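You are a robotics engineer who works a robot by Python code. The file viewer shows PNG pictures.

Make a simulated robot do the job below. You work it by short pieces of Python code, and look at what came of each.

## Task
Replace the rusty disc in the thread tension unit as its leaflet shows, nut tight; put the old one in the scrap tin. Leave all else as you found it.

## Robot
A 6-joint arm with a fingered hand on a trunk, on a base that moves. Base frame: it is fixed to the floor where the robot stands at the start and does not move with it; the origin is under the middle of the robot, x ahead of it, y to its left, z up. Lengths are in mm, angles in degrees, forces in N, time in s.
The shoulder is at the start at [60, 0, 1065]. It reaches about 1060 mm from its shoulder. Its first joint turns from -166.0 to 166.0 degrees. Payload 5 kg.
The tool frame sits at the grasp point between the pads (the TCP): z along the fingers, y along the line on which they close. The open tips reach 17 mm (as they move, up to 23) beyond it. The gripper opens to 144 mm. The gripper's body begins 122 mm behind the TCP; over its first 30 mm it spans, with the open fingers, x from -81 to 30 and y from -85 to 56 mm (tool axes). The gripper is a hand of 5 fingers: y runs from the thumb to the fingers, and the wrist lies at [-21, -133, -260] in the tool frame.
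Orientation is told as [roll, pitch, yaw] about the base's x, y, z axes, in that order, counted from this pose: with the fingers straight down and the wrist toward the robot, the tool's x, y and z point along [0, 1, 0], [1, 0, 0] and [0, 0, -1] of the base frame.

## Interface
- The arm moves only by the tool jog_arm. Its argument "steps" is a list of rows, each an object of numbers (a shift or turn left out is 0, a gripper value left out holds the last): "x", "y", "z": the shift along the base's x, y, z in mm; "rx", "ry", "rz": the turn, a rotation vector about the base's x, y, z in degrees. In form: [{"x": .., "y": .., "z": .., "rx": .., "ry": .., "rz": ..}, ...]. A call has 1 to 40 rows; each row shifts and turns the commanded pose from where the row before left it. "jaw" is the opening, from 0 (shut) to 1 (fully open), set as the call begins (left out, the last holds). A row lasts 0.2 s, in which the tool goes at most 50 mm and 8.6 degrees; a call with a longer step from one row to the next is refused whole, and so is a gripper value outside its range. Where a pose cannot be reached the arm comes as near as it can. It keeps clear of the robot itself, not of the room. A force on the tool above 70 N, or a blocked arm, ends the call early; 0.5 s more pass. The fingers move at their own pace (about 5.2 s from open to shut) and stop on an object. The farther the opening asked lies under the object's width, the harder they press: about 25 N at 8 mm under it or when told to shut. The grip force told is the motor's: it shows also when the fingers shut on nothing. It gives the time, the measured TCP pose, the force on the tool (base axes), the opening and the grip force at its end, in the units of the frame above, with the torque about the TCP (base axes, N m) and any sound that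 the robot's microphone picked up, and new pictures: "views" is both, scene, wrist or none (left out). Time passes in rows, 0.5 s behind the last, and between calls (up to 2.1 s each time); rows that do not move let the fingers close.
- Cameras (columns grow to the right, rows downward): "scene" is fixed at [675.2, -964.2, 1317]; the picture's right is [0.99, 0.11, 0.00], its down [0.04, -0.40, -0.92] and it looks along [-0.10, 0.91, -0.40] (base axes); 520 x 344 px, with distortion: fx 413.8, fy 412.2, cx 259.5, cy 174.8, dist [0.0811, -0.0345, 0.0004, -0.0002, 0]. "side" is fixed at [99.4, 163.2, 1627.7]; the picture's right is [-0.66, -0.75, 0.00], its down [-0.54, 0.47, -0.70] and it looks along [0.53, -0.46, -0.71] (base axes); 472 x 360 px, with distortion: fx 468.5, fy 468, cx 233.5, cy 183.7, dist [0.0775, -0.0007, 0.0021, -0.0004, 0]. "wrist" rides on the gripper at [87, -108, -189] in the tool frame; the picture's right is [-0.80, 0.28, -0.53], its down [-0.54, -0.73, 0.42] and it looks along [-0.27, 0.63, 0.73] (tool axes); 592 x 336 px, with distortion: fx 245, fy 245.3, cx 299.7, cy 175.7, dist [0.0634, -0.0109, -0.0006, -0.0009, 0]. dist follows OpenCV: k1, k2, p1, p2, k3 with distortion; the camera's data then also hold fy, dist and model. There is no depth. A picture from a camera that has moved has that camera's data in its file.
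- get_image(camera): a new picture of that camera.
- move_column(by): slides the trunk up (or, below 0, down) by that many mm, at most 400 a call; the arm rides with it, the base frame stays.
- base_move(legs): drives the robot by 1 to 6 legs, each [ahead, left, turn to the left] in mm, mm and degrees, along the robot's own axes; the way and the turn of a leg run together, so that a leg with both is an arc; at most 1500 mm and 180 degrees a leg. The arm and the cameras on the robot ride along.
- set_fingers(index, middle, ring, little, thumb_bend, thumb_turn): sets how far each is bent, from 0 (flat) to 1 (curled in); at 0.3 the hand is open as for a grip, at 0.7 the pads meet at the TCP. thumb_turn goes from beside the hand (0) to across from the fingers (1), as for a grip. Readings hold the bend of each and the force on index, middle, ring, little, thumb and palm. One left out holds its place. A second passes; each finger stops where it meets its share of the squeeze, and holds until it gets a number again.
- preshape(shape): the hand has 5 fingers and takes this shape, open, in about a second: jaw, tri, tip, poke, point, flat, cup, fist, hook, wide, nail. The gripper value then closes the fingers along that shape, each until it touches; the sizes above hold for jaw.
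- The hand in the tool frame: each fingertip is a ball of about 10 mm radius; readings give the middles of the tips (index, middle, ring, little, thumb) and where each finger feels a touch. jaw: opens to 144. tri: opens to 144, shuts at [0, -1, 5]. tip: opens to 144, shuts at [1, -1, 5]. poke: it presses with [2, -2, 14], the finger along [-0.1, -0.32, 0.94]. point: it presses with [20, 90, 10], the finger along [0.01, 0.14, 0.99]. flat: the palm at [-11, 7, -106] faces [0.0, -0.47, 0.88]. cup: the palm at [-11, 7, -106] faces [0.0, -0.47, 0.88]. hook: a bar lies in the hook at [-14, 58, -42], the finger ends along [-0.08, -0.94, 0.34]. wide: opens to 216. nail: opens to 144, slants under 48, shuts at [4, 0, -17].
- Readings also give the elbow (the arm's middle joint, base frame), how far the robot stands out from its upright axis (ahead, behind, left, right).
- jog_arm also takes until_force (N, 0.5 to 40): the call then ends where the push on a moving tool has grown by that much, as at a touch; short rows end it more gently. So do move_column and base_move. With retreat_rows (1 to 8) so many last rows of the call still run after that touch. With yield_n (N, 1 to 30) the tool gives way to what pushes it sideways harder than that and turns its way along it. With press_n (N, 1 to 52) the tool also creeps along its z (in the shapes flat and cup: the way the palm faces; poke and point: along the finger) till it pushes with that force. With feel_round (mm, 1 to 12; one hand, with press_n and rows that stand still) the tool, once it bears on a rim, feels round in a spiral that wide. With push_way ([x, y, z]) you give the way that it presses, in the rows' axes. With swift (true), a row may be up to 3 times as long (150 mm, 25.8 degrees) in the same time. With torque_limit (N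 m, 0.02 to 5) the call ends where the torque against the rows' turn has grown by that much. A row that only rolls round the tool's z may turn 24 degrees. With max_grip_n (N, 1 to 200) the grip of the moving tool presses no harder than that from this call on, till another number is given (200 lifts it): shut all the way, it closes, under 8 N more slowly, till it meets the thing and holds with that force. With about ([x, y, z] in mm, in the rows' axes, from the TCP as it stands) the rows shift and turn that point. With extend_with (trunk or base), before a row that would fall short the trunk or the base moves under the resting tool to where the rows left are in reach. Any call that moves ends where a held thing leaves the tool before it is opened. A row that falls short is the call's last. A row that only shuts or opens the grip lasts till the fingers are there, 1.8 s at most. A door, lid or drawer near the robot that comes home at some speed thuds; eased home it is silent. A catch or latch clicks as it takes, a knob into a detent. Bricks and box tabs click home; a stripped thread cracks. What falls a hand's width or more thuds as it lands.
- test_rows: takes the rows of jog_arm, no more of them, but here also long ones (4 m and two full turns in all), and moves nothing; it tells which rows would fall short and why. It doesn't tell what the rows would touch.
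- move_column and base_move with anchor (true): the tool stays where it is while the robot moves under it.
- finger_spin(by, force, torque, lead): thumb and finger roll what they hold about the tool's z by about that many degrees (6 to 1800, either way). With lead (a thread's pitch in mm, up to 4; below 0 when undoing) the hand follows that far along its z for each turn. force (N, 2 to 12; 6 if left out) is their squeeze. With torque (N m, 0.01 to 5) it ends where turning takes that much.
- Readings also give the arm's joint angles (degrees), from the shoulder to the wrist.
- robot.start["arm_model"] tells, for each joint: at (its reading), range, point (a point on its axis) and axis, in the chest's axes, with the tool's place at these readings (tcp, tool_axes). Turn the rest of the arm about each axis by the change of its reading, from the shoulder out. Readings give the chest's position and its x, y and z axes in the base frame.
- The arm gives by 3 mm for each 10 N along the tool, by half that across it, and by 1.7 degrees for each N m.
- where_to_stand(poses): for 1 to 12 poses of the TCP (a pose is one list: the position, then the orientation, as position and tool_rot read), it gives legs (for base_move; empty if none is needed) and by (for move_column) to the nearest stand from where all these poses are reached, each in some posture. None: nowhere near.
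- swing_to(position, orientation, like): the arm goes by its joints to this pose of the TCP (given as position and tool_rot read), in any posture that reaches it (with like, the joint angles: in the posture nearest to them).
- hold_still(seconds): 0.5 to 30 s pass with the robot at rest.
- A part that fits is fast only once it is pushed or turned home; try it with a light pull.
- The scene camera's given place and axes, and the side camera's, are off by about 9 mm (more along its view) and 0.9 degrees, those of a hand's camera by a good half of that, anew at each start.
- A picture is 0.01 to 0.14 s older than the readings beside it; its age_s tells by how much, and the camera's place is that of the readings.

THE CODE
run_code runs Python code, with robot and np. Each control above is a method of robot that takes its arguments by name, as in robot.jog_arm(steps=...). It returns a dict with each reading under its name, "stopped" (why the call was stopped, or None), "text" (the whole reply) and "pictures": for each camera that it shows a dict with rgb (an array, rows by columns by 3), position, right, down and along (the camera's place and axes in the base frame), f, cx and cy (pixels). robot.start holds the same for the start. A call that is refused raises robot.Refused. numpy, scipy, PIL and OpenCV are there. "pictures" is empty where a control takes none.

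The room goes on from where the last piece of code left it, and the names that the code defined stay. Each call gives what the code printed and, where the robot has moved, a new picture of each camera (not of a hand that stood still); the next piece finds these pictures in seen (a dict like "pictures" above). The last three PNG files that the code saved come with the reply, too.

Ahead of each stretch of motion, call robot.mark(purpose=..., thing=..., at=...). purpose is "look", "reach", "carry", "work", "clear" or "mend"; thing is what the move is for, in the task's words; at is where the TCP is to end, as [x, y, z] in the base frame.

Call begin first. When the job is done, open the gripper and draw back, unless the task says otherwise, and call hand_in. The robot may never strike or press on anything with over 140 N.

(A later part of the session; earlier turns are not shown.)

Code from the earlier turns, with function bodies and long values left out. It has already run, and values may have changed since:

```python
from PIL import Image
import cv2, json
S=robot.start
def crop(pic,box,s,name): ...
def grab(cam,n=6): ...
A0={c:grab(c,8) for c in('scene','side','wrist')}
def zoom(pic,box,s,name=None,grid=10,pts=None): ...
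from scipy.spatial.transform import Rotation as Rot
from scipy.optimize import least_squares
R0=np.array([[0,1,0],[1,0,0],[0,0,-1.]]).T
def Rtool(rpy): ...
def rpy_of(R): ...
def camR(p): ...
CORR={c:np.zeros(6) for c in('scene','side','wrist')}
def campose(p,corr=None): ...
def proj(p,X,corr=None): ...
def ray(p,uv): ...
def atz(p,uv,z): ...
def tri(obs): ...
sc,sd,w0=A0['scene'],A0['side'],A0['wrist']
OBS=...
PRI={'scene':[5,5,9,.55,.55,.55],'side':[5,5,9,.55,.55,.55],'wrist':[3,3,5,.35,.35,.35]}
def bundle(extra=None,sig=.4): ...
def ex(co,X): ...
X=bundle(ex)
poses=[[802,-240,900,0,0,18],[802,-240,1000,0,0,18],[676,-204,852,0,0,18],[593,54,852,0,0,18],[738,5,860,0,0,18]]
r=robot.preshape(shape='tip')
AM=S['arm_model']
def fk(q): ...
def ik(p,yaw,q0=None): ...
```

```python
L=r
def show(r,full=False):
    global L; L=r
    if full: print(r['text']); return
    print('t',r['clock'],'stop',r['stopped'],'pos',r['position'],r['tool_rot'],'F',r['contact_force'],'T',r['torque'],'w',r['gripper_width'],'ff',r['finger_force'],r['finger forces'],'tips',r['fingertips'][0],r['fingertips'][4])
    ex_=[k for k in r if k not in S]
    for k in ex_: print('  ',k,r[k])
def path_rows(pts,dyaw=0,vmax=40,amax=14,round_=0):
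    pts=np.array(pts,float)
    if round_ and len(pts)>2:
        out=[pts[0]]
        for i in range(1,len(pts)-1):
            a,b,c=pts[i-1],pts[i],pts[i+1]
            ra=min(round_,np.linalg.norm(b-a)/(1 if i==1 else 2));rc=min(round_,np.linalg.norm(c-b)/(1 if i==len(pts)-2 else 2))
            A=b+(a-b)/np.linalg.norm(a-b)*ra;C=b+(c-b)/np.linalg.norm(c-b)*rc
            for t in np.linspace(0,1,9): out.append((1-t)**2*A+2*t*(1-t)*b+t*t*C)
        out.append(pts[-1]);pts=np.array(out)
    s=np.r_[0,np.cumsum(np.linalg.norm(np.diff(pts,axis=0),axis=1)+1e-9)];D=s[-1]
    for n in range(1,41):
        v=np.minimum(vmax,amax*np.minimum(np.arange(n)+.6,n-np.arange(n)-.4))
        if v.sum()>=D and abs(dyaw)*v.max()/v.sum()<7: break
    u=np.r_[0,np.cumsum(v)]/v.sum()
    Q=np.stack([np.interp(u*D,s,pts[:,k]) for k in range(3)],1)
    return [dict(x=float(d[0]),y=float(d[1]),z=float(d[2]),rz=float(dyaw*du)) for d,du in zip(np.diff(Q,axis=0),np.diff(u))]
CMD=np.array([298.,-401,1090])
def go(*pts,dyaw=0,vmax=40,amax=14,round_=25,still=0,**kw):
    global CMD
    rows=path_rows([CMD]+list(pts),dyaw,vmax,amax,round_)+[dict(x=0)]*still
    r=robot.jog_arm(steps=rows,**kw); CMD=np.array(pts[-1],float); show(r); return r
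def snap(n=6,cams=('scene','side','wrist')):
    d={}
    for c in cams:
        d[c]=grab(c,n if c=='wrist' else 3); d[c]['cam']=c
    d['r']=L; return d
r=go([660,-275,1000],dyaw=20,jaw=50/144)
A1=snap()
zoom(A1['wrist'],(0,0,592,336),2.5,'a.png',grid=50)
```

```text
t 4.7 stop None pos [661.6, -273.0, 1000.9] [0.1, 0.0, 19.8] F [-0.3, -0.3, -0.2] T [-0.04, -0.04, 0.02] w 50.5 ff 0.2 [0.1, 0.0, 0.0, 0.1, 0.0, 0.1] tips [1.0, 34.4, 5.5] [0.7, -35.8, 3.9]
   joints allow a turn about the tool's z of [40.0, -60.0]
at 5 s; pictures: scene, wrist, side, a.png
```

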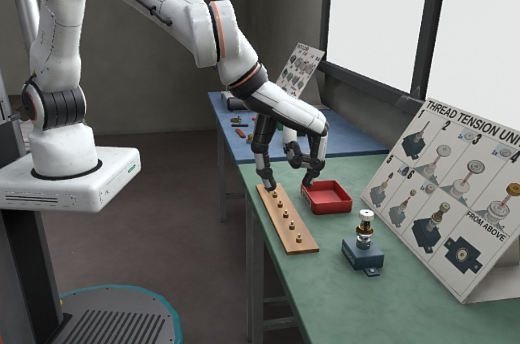

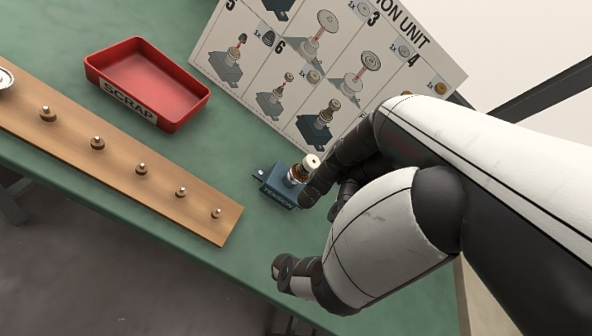

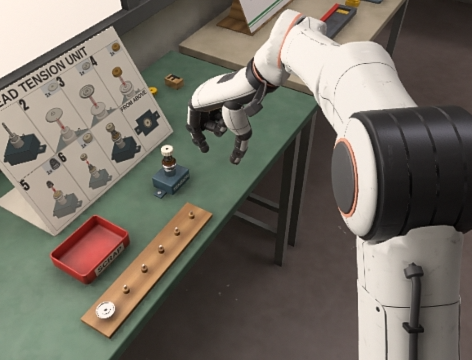

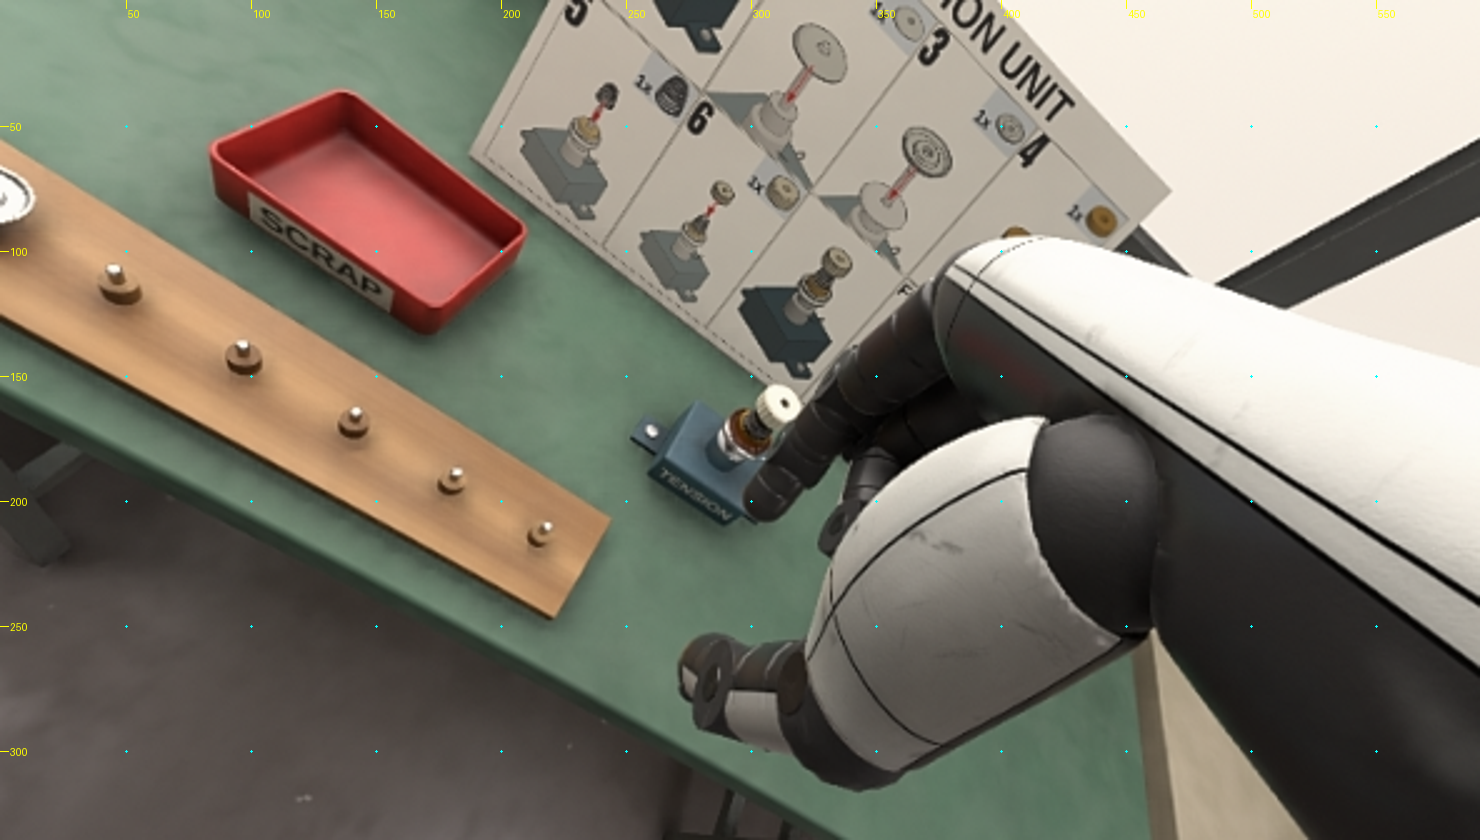

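```python
print(L['text'])
def tips(r):
    R=Rtool(r['tool_rot']);return np.array([r['position']+R@np.array(r['fingertips'][i]) for i in(0,4)])
w1=A1['wrist'];print({k:v for k,v in w1.items() if k not in('rgb','f64')})
def sph(p,c,rad=10,n=24):
    C,R=campose(p);d=(c-C)/np.linalg.norm(c-C);a=np.cross(d,[0,0,1]);a/=np.linalg.norm(a);b=np.cross(d,a)
    t=np.linspace(0,2*np.pi,n,endpoint=False);return proj(p,np.vstack([c+rad*(np.outer(np.cos(t),a)+np.outer(np.sin(t),b)),c]))
def tipov(p,r): return np.vstack([sph(p,t) for t in tips(r)])
allp=lambda p:proj(p,np.array(list(X.values())))
zoom(w1,(30,95,200,205),8,'a.png',pts=allp(w1))
zoom(w1,(200,145,335,295),8,'b.png',pts=np.vstack([allp(w1),tipov(w1,L)]))
def hcat(ims,name):
    W=sum(i.width for i in ims);H=max(i.height for i in ims);o=Image.new('RGB',(W,H));x=0
    for i in ims:o.paste(i,(x,0));x+=i.width
    o.save(name)
hcat([zoom(A1['scene'],(250,150,330,205),10,pts=tipov(A1['scene'],L)),zoom(A1['side'],(185,120,255,175),10,pts=tipov(A1['side'],L))],'c.png')
for n in X: print(n,proj(w1,X[n]))
```

```text
clock: 4.7
position: [661.6, -273.0, 1000.9]
tool_rot: [0.1, 0.0, 19.8]
contact_force: [-0.3, -0.3, -0.2]
torque: [-0.04, -0.04, 0.02]
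gripper_width: 50.5
finger_force: 0.2
shape: tip
bend: [0.56, 0.93, 0.95, 0.96, 0.56, 1.0]
finger forces: [0.1, 0.0, 0.0, 0.1, 0.0, 0.1]
fingertips: [[1.0, 34.4, 5.5], [-12.3, -5.8, -66.8], [-35.2, -10.0, -77.4], [-51.1, -12.3, -87.7], [0.7, -35.8, 3.9]]
joint angles: [35.1, 25.9, 0.0, 84.2, 21.2, 62.3, -90.7]
elbow: [213.5, -108.6, 1367.7]
joints allow a turn about the tool's z of: [40.0, -60.0]
trunk travel left (down, up): [-474.0, 116.0]
robot x, y, heading: [0.4, 2.5, -0.2]
stands out: [729.0, 319.0, 319.0, 401.0]
chest position: [0.7, -0.4, 1064.0]
chest axes: [[1.0, 0.0, -0.0011], [0.0, 1.0, 0.0005], [0.0011, -0.0005, 1.0]]
{'position': array([ 531. , -228.3, 1187.8]), 'right': array([ 0.54, -0.65,  0.53]), 'down': array([-0.5 , -0.76, -0.42]), 'along': array([ 0.68, -0.04, -0.73]), 'f': 245.0, 'cx': 299.7, 'cy': 175.7, 'fy': 245.3, 'dist': array([ 0.06, -0.01, -0.  , -0.  ,  0.  ]), 'model': 'radial', 'age_s': 0.028, 'sd': np.float64(4.966952211333397), 'cam': 'wrist'}
p1 [[216.04 209.76]]
p2 [[179.65 187.6 ]]
p3 [[138.45 163.39]]
p4 [[ 92.37 136.2 ]]
p5 [[ 39.81 105.43]]
nut [[312.16 160.21]]
B1 [[242.47 206.88]]
B2 [[219.33 246.69]]
B3 [[-91.94  77.89]]
B4 [[-10.28  49.93]]
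sL [[258.39 171.2 ]]
sR [[300.36 200.38]]
U1 [[264.25 181.7 ]]
U2 [[296.74 204.42]]
at 5 s; pictures: a.png, b.png, c.png
```

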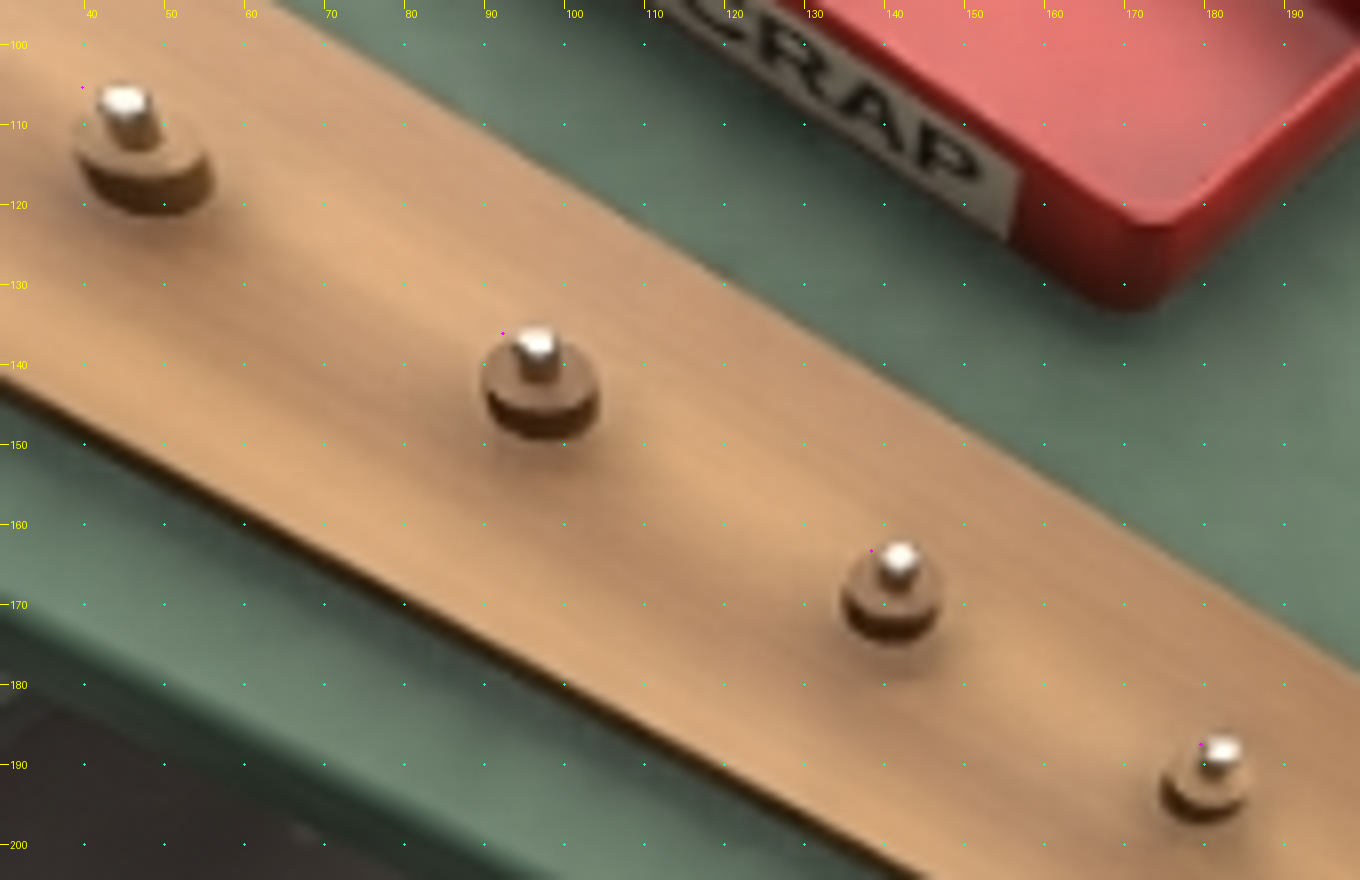

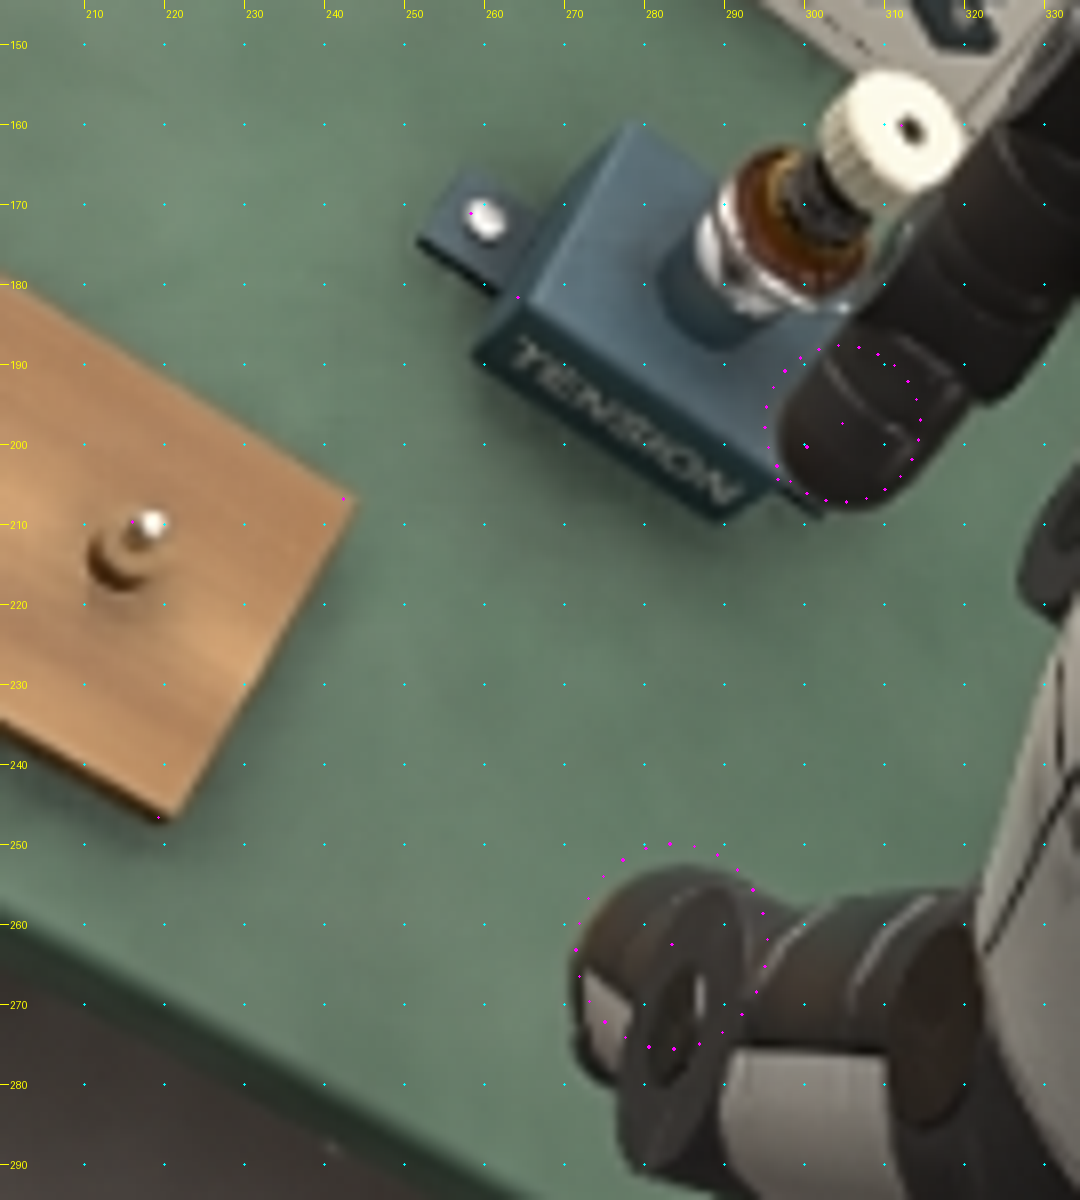

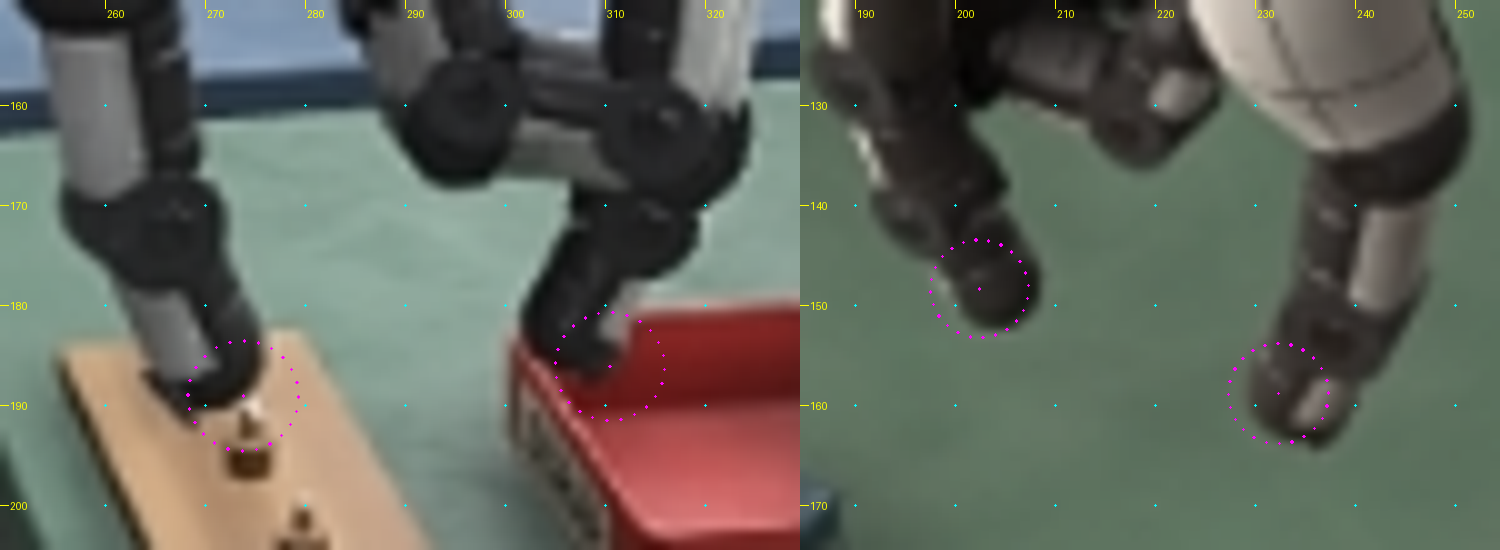

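```python
for n,uv in dict(p1=(218.4,209.8),p2=(182.3,188.2),p3=(141.8,164.1),p4=(96.5,137.4),p5=(44.8,107.0),nut=(313.2,160.7),B1=(244.3,206.7),B2=(221.5,246.6),sL=(260.1,171.7),U1=(265.5,182.0)).items(): OBS[n].append((w1,uv))
t=tips(L)
KN=[(w1,t[0],(305.9,199.0),1.),(w1,t[1],(283.5,265.5),1.3),(A1['scene'],t[0],(306.6,182.6),.6),(A1['scene'],t[1],(270.3,185.0),.6),(A1['side'],t[0],(203.7,147.6),.6),(A1['side'],t[1],(234.3,158.7),.6)]
def ex2(co,X):
    r=ex(co,X)+[(proj(p,x,co)[0]-uv)/s for p,x,uv,s in KN]
    r+=[(X['p%d'%(i-1)]+X['p%d'%(i+1)]-2*X['p%d'%i])[:2]/.2 for i in(2,3,4)]
    return r
X=bundle(ex2)
```

```text
cost 9.530603633225704 {'scene': array([ 4.9 ,  3.57, -3.72,  0.35,  0.27, -0.08]), 'side': array([-4.28, -1.33,  1.97,  0.03, -0.48,  0.21]), 'wrist': array([-1.32, -0.31,  5.42, -0.41,  0.27, -0.01])}
p1 [ 683.56 -205.5   849.9 ] [0.88 0.73 1.16] [[0.1, 0.0], [-0.0, 0.1], [0.1, -0.0], [-0.0, 0.1]]
p2 [ 666.91 -153.35  849.91] [0.83 0.72 1.17] [[-0.3, 0.1], [-0.0, -0.1], [-0.1, 0.0], [-0.1, -0.1]]
p3 [ 650.25 -101.19  849.9 ] [0.83 0.77 1.18] [[-0.0, 0.1], [-0.0, -0.1], [0.0, -0.0], [0.1, 0.0]]
p4 [633.6  -49.04 849.9 ] [0.85 0.85 1.18] [[0.0, 0.2], [0.0, -0.1], [-0.1, 0.0], [-0.1, -0.1]]
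p5 [616.94   3.12 849.88] [0.9  0.96 1.18] [[-0.0, -0.0], [-0.0, -0.2], [-0.1, 0.1], [-0.0, -0.0]]
nut [ 810.59 -241.1   929.89] [1.16 0.8  1.25] [[-0.1, 0.1], [-0.1, -0.1], [-0.1, 0.0], [0.1, 0.0]]
B1 [ 726.35 -225.56  831.11] [1.05 0.82 1.29] [[0.2, -0.2], [0.1, 0.1], [0.0, -0.1], [-0.1, 0.1]]
B2 [ 660.51 -247.    831.15] [0.94 0.81 1.28] [[0.2, -0.1], [0.1, 0.1], [-0.0, 0.4], [-0.0, -0.1]]
B3 [557.26  74.39 831.13] [1.17 1.22 1.32] [[-0.2, -0.1], [-0.1, 0.2], [0.2, 0.0]]
B4 [624.39  95.8  831.08] [1.39 1.38 1.33] [[0.1, -0.3], [0.1, 0.0]]
sL [ 796.63 -196.14  828.25] [1.43 0.86 1.74] [[0.1, -0.1], [0.1, -0.0], [-0.1, -0.1]]
sR [ 824.85 -285.91  828.27] [1.55 1.32 1.73] [[-0.1, 0.3], [-0.0, -0.3]]
U1 [ 773.45 -217.44  852.48] [1.11 0.82 1.38] [[0.1, -0.1], [0.3, -0.0], [-0.3, -0.1], [0.1, -0.0]]
U2 [ 793.32 -282.22  852.52] [1.28 1.02 1.39] [[-0.0, -0.0], [-0.3, 0.2], [0.3, 0.3]]
at 5 s; pictures: none, as the robot has not moved
```

```python
CMD=np.array(L['position'])
r=go([810.6,-241.1,985],[811.2,-241.6,955],jaw=46/144)
A2=snap();w2=A2['wrist']
for n in X: print(n,proj(w2,X[n]))
zoom(w2,(190,185,330,305),9,'a.png',pts=np.vstack([allp(w2),tipov(w2,L)]))
zoom(A2['scene'],(335,175,400,255),14,'b.png',pts=tipov(A2['scene'],L))
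zoom(A2['side'],(135,120,200,190),14,'c.png',pts=tipov(A2['side'],L))
```

```text
t 6.7 stop None pos [809.4, -241.0, 956.8] [0.2, 0.1, 19.8] F [-0.2, 0.2, 0.1] T [-0.01, 0.01, 0.0] w 47.5 ff 0.0 [0.1, 0.0, 0.0, 0.0, 0.0, 0.0] tips [0.2, 34.6, 6.4] [0.0, -35.0, 3.6]
   joints allow a turn about the tool's z of [110.0, -20.0]
p1 [[124.48 328.91]]
p2 [[ 54.34 301.19]]
p3 [[-29.3  268.75]]
p4 [[-127.54  229.36]]
p5 [[-231.65  181.45]]
nut [[287.51 233.7 ]]
B1 [[182.13 302.18]]
B2 [[128.07 392.39]]
B3 [[-135.48  161.32]]
B4 [[-269.79   83.09]]
sL [[216.04 234.71]]
sR [[277.5  270.77]]
U1 [[219.01 257.93]]
U2 [[268.99 286.58]]
at 7 s; pictures: scene, wrist, side, a.png, b.png, c.png
```

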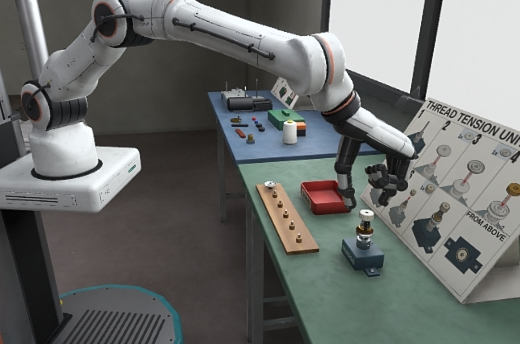

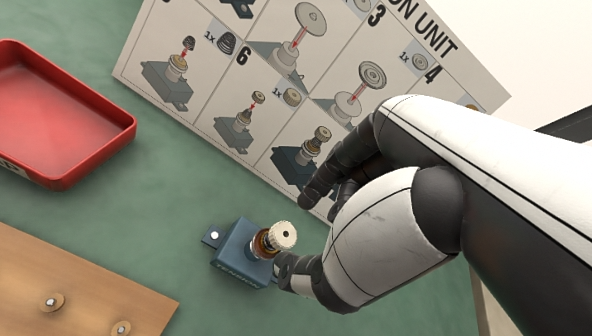

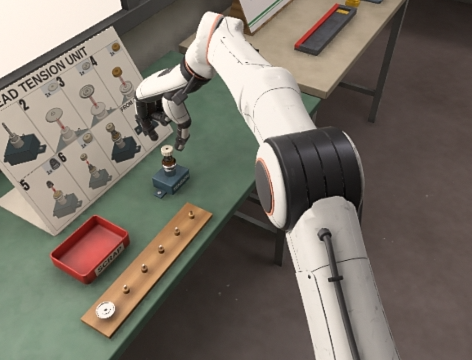

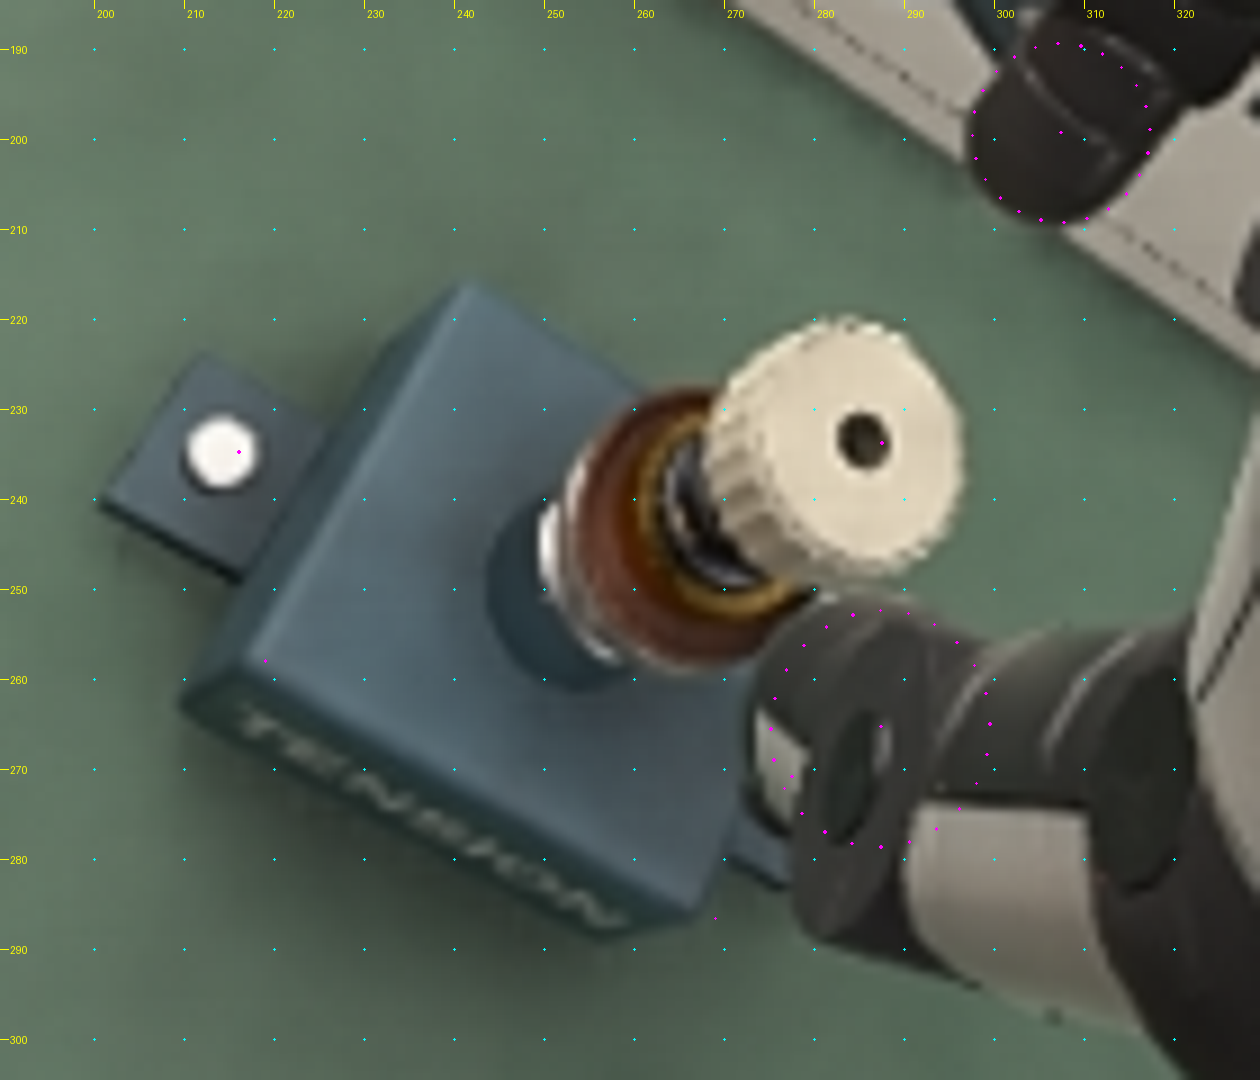

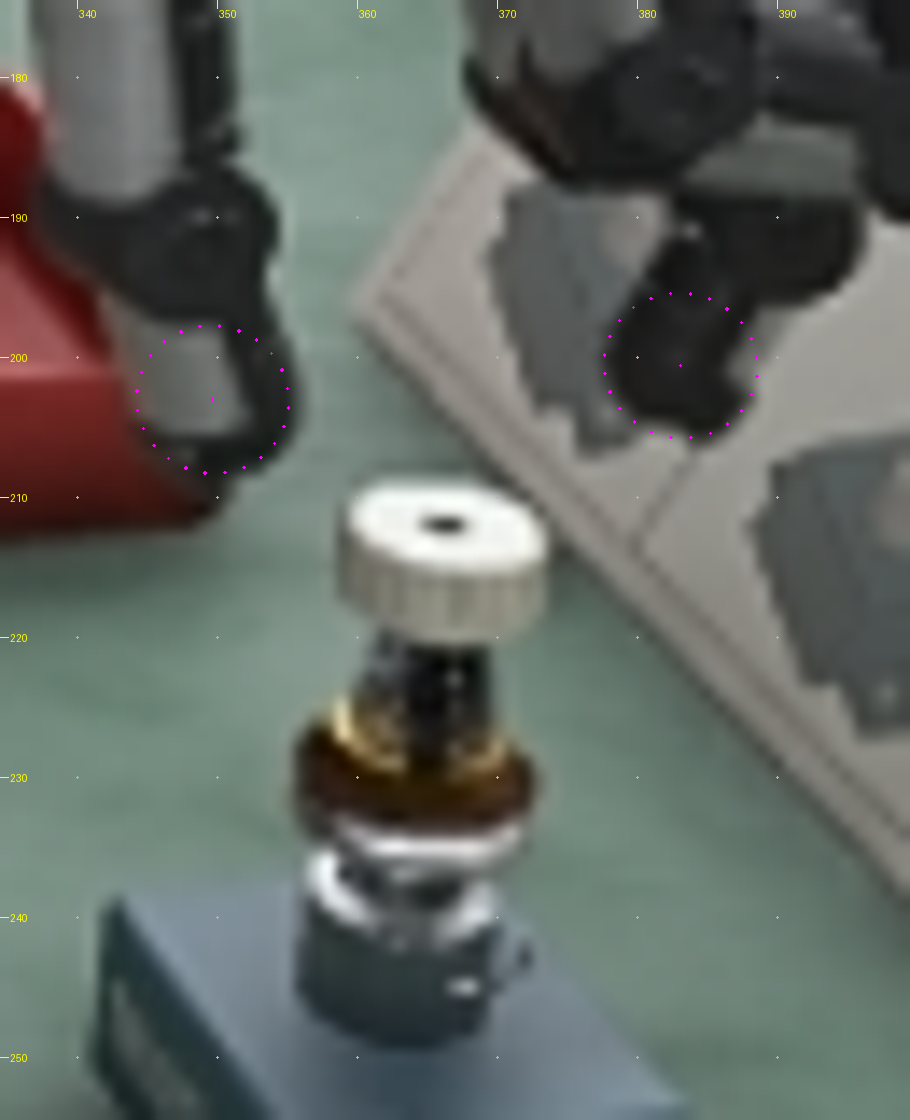

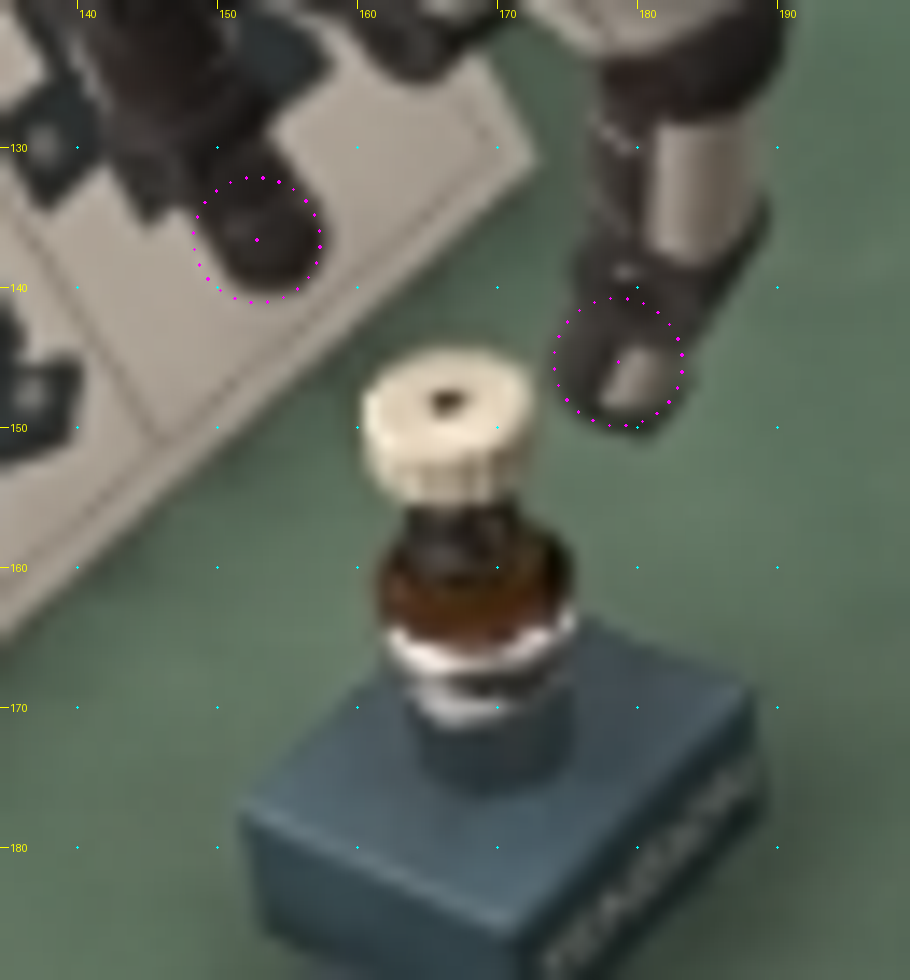

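```python
zoom(w2,(30,280,195,336),8,'a.png',pts=allp(w2))
zoom(w2,(130,0,450,190),5,'b.png',grid=0)
def blob(p,uv,rad=4,thr=.6,dark=False):
    a=p['f64'][...,2] if not dark else -p['f64'].mean(2)
    c=np.array(uv,float)
    for it in range(3):
        yy,xx=np.mgrid[0:a.shape[0],0:a.shape[1]];m=(xx-c[0])**2+(yy-c[1])**2<=rad**2
        v=a[m];lo=np.percentile(v,30);w=np.clip(v-(lo+(v.max()-lo)*thr),0,None)
        c=np.array([(xx[m]*w).sum(),(yy[m]*w).sum()])/w.sum()
    return c
for n in('p1','p2','sL'): print(n,blob(w2,proj(w2,X[n])[0],6))
print(blob(w2,(285.5,233.4),6,dark=True))
for n in('p1','p2','p3','p4','p5','sL'): print(n,blob(w1,proj(w1,X[n])[0],5))
```

```text
p1 [120.59 329.37]
p2 [ 49.71 301.46]
sL [214.24 234.72]
[285.28 233.33]
p1 [218.58 209.75]
p2 [182.43 188.5 ]
p3 [142.01 163.98]
p4 [ 96.72 137.37]
p5 [ 45.15 106.92]
sL [259.96 171.96]
at 7 s; pictures: a.png, b.png
```

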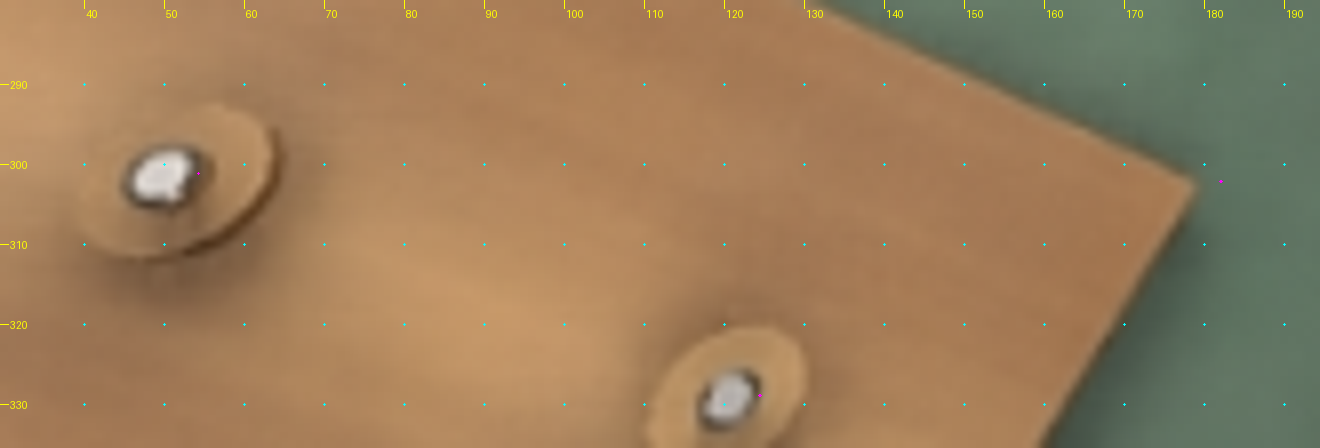

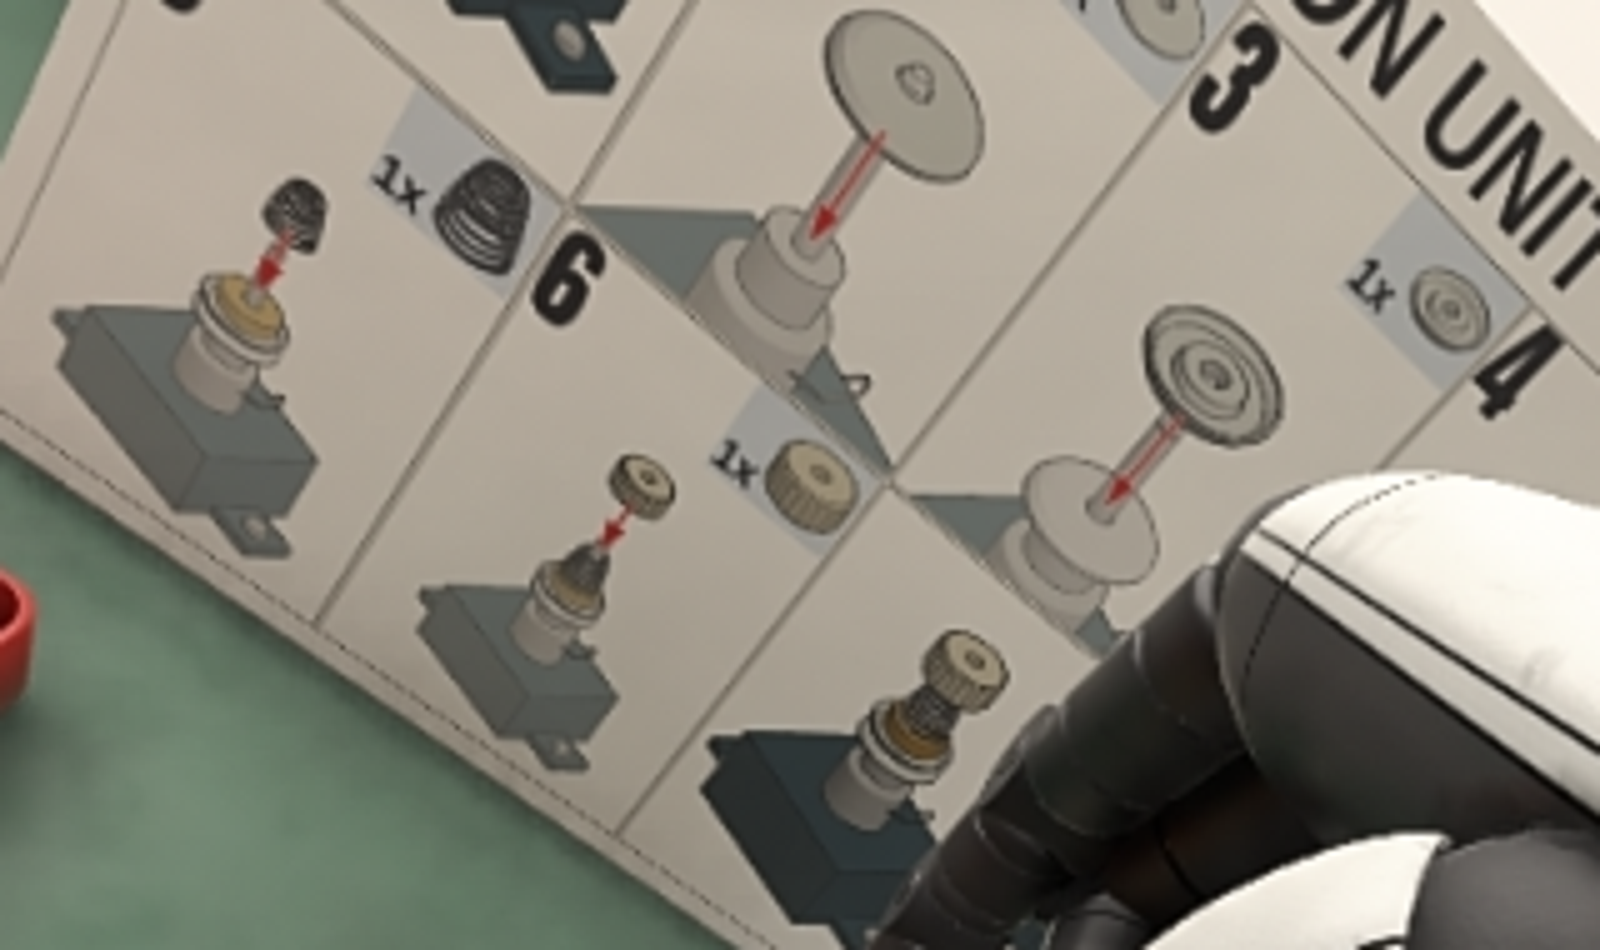

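```python
for n,uv in dict(p1=(120.6,329.3),p2=(49.8,301.5),nut=(285.4,233.4),B1=(179.5,302.4),sL=(214.2,234.7),U1=(216.7,257.9),U2=(266.8,286.2)).items(): OBS[n].append((w2,uv))
t=tips(L)
KN+=[(w2,t[0],(306.4,199.6),1.),(w2,t[1],(285.0,263.5),1.3),(A2['scene'],t[0],(383.2,200.4),.5),(A2['scene'],t[1],(350.1,203.0),.5),(A2['side'],t[0],(153.3,136.1),.5),(A2['side'],t[1],(178.7,145.4),.5)]
WV=[w0,w1,w2]
for i,w in enumerate(WV): w['id']='v%d'%i
def campose(p,corr=None):
    co=corr or CORR; d=co[p['cam']]; R=camR(p)
    if p.get('id') in co: d=d+co[p['id']]
    return p['position']+R@d[:3], R@Rot.from_rotvec(np.radians(d[3:])).as_matrix()
def bundle(extra=None,sig=.25,quiet=False):
    for w in WV:
        if w['id'] not in CORR: CORR[w['id']]=np.zeros(6)
        PRI[w['id']]=[.4,.4,.4,.1,.1,.1]
    names=list(OBS); cams=list(CORR);k=6*len(cams)
    x0=np.concatenate([CORR[c] for c in cams]+[tri([(o[0],o[1]) for o in OBS[n]]) for n in names])
    def un(x): return {c:x[6*i:6*i+6] for i,c in enumerate(cams)},{n:x[k+3*i:k+3+3*i] for i,n in enumerate(names)}
    groups={}
    for n in names:
        for o in OBS[n]: groups.setdefault(id(o[0]),(o[0],[],[],[]));g=groups[id(o[0])];g[1].append(n);g[2].append(o[1]);g[3].append(o[2] if len(o)>2 else sig)
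    def res(x):
        co,X=un(x); r=[co[c]/PRI[c] for c in cams]
        for p,ns,uv,sg in groups.values(): r.append(((proj(p,np.array([X[n] for n in ns]),co)-uv)/np.array(sg)[:,None]).ravel())
        if extra: r+=extra(co,X)
        return np.concatenate(r)
    s=least_squares(res,x0,loss='soft_l1',f_scale=2); co,X=un(s.x); CORR.update(co)
    cov=np.linalg.inv(s.jac.T@s.jac); _,SD=un(np.sqrt(np.diag(cov)))
    print('cost',s.cost)
    for c in co: print(c,co[c])
    for n in names: print(n,X[n],SD[n],'' if quiet else [np.round(proj(o[0],X[n])[0]-o[1],1).tolist() for o in OBS[n]])
    return X
X=bundle(ex2)
print([np.round(proj(p,x)[0]-uv,1).tolist() for p,x,uv,s in KN])
def ring(p,c,z,d,n=40):
    t=np.linspace(0,2*np.pi,n,endpoint=False);return proj(p,np.stack([c[0]+d/2*np.cos(t),c[1]+d/2*np.sin(t),np.full(n,z)],1))
N=X['nut'];z0=N[2]
rg=[(0,26),(-10.5,26),(-30,23),(-37,32),(-43,32)]
ov=lambda p:np.vstack([ring(p,N,z0+dz,d) for dz,d in rg])
hcat([zoom(A2['scene'],(350,205,380,250),20,pts=ov(sc)),zoom(A2['side'],(155,140,182,180),22,pts=ov(sd))],'a.png')
hcat([zoom(w1,(280,150,322,192),18,pts=ov(w1)),zoom(w2,(243,215,300,265),15,pts=ov(w2))],'b.png')
```

```text
cost 20.933486250316353
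scene [ 8.14  4.03 -3.48  0.38  0.03 -0.08]
side [-2.9  -2.75  1.71 -0.05 -0.55 -0.01]
wrist [-0.31  0.66  5.83 -0.26  0.16 -0.14]
v0 [-0.01  0.04  0.08 -0.04  0.03 -0.01]
v1 [-0.24 -0.06 -0.2  -0.   -0.12  0.02]
v2 [ 0.25  0.03  0.14  0.02  0.09 -0.02]
p1 [ 682.85 -205.28  849.91] [0.59 0.53 0.67] [[0.1, -0.0], [-0.0, 0.1], [0.1, -0.1], [-0.1, 0.0], [0.1, 0.1]]
p2 [ 666.07 -153.26  849.92] [0.62 0.57 0.68] [[-0.3, 0.0], [-0.0, -0.1], [-0.1, 0.0], [-0.2, -0.1], [0.0, -0.0]]
p3 [ 649.26 -101.18  849.91] [0.68 0.64 0.69] [[-0.0, 0.1], [0.0, -0.1], [0.0, -0.1], [0.0, 0.0]]
p4 [632.44 -49.08 849.91] [0.76 0.73 0.7 ] [[0.0, 0.2], [0.0, -0.1], [-0.1, -0.0], [-0.1, -0.1]]
p5 [615.59   3.05 849.89] [0.85 0.84 0.71] [[-0.0, -0.0], [-0.0, -0.2], [-0.1, 0.0], [0.0, 0.0]]
nut [ 810.24 -240.5   929.61] [0.55 0.48 0.66] [[-0.1, 0.1], [-0.1, -0.1], [-0.1, 0.1], [0.1, -0.0], [-0.0, 0.0]]
B1 [ 725.79 -225.25  831.05] [0.6  0.56 0.74] [[0.2, -0.2], [0.1, 0.0], [0.1, -0.1], [-0.0, 0.2], [-0.0, -0.0]]
B2 [ 660.06 -246.91  831.14] [0.63 0.61 0.74] [[0.2, -0.1], [0.1, 0.1], [-0.0, 0.3], [-0.0, -0.1]]
B3 [555.67  74.04 831.11] [1.04 1.09 0.79] [[-0.2, 0.0], [-0.1, 0.2], [0.2, -0.0]]
B4 [622.68  95.77 830.99] [1.2  1.11 0.79] [[0.1, -0.2], [0.1, 0.0]]
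sL [ 796.09 -195.69  827.98] [0.69 0.58 0.92] [[0.1, -0.2], [0.1, 0.0], [0.0, -0.0], [-0.1, -0.1]]
sR [ 824.52 -285.21  828.04] [0.84 0.86 0.92] [[-0.1, 0.3], [-0.0, -0.3]]
U1 [ 772.9  -216.94  852.19] [0.58 0.53 0.71] [[0.1, -0.1], [0.2, -0.0], [-0.3, -0.1], [0.1, 0.0], [-0.0, -0.0]]
U2 [ 793.14 -281.28  852.23] [0.61 0.59 0.72] [[0.0, -0.1], [-0.5, 0.3], [0.1, 0.2], [0.1, 0.1]]
[[-0.2, -0.5], [0.4, 0.1], [0.1, -0.2], [0.0, 0.3], [0.2, 0.3], [-0.4, -0.2], [-0.2, -0.6], [0.6, 1.5], [0.2, 0.2], [-0.3, 0.0], [-0.2, 0.2], [0.1, -0.2]]
at 7 s; pictures: a.png, b.png
```

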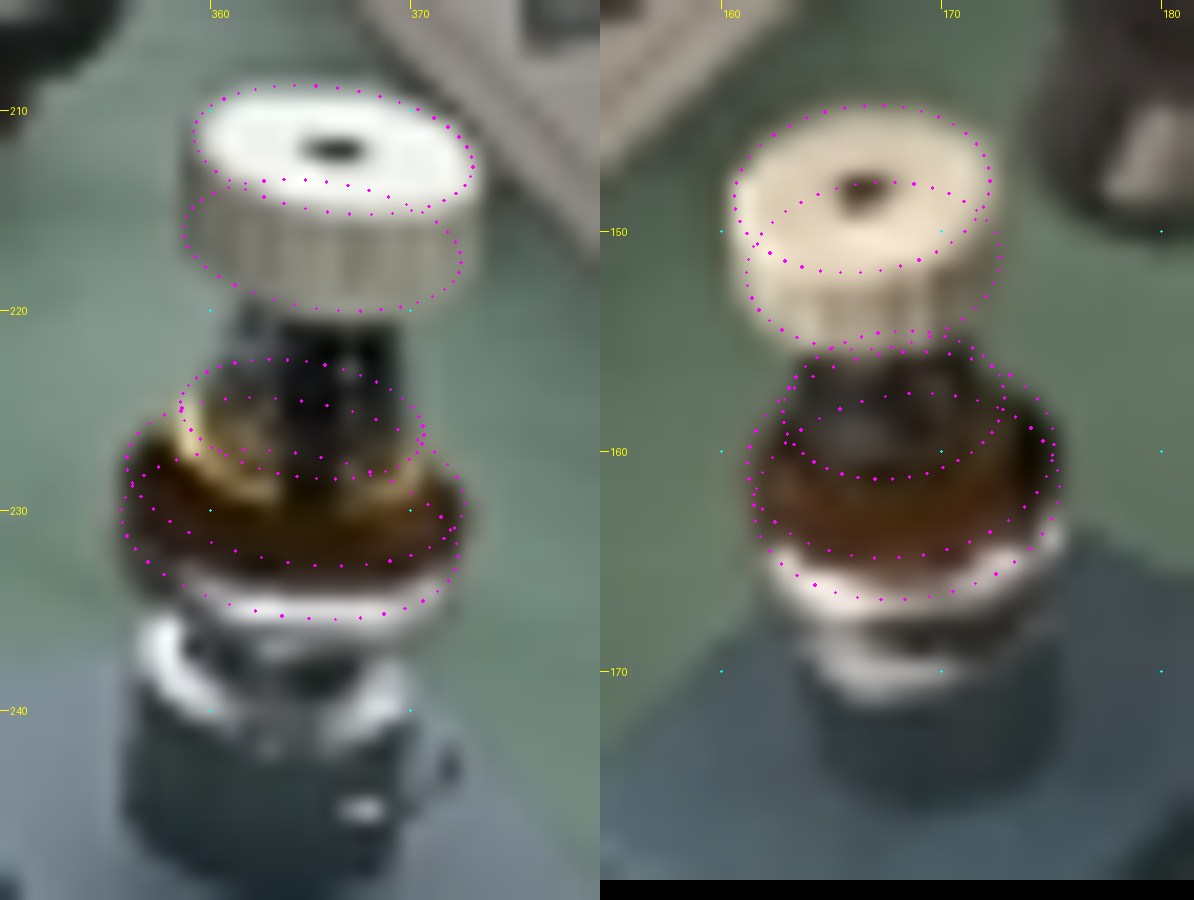

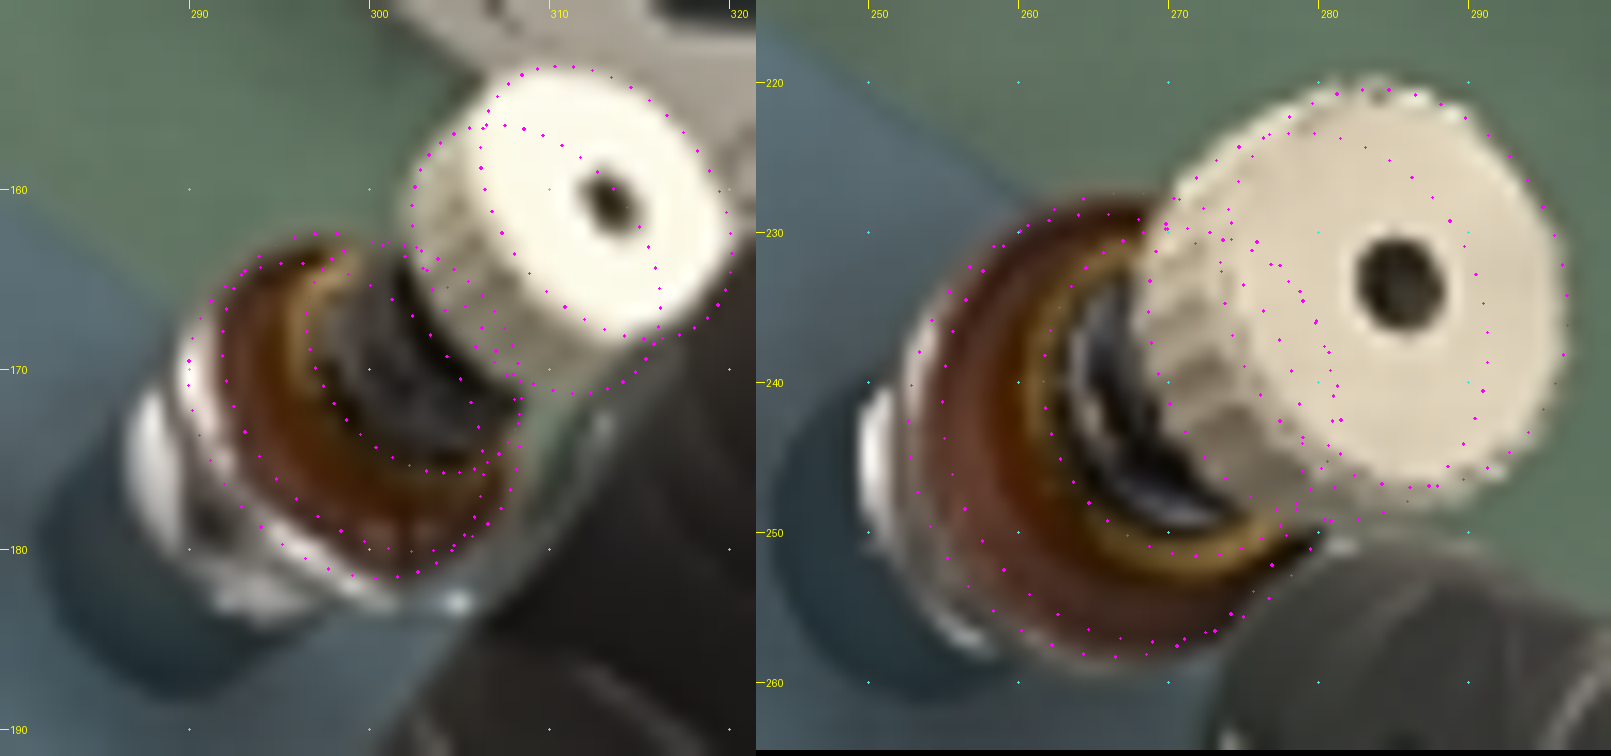

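```python
CMD=np.array(L['position'])
robot.mark(purpose='reach',thing='nut',at=[810.6,-240.7,929])
r=go([810.6,-240.7,929],jaw=37/144,amax=5,vmax=10)
A3=snap();w3=A3['wrist']
def trio(A,c=None,pts3=None,name='a.png',hw=(22,20,42)):
    c=np.array(A['r']['position'])-[0,0,10] if c is None else np.array(c);ims=[]
    for cam,h in zip(('scene','side','wrist'),hw):
        p=A[cam];u,v=np.round(proj(p,c)[0]).astype(int)
        ims.append(zoom(p,(u-h,v-int(h*1.25),u+h,v+int(h*1.25)),280/h,pts=None if pts3 is None else pts3(p)))
    hcat(ims,name)
trio(A3,pts3=lambda p:np.vstack([ring(p,N,z0,27),tipov(p,L)]))
print(blob(w3,proj(w3,N)[0],6,dark=True),proj(w3,N))
```

```text
t 8.1 stop None pos [810.6, -242.7, 927.5] [0.2, 0.0, 19.8] F [-0.5, 0.1, 0.4] T [-0.04, 0.01, -0.03] w 38.0 ff 0.0 [0.0, 0.1, 0.0, 0.1, 0.0, 0.0] tips [-0.1, 27.3, 6.5] [0.0, -30.7, 3.3]
   joints allow a turn about the tool's z of [110.0, -20.0]
[300.08 226.2 ] [[298.29 227.34]]
at 8 s; pictures: scene, wrist, side, a.png
```

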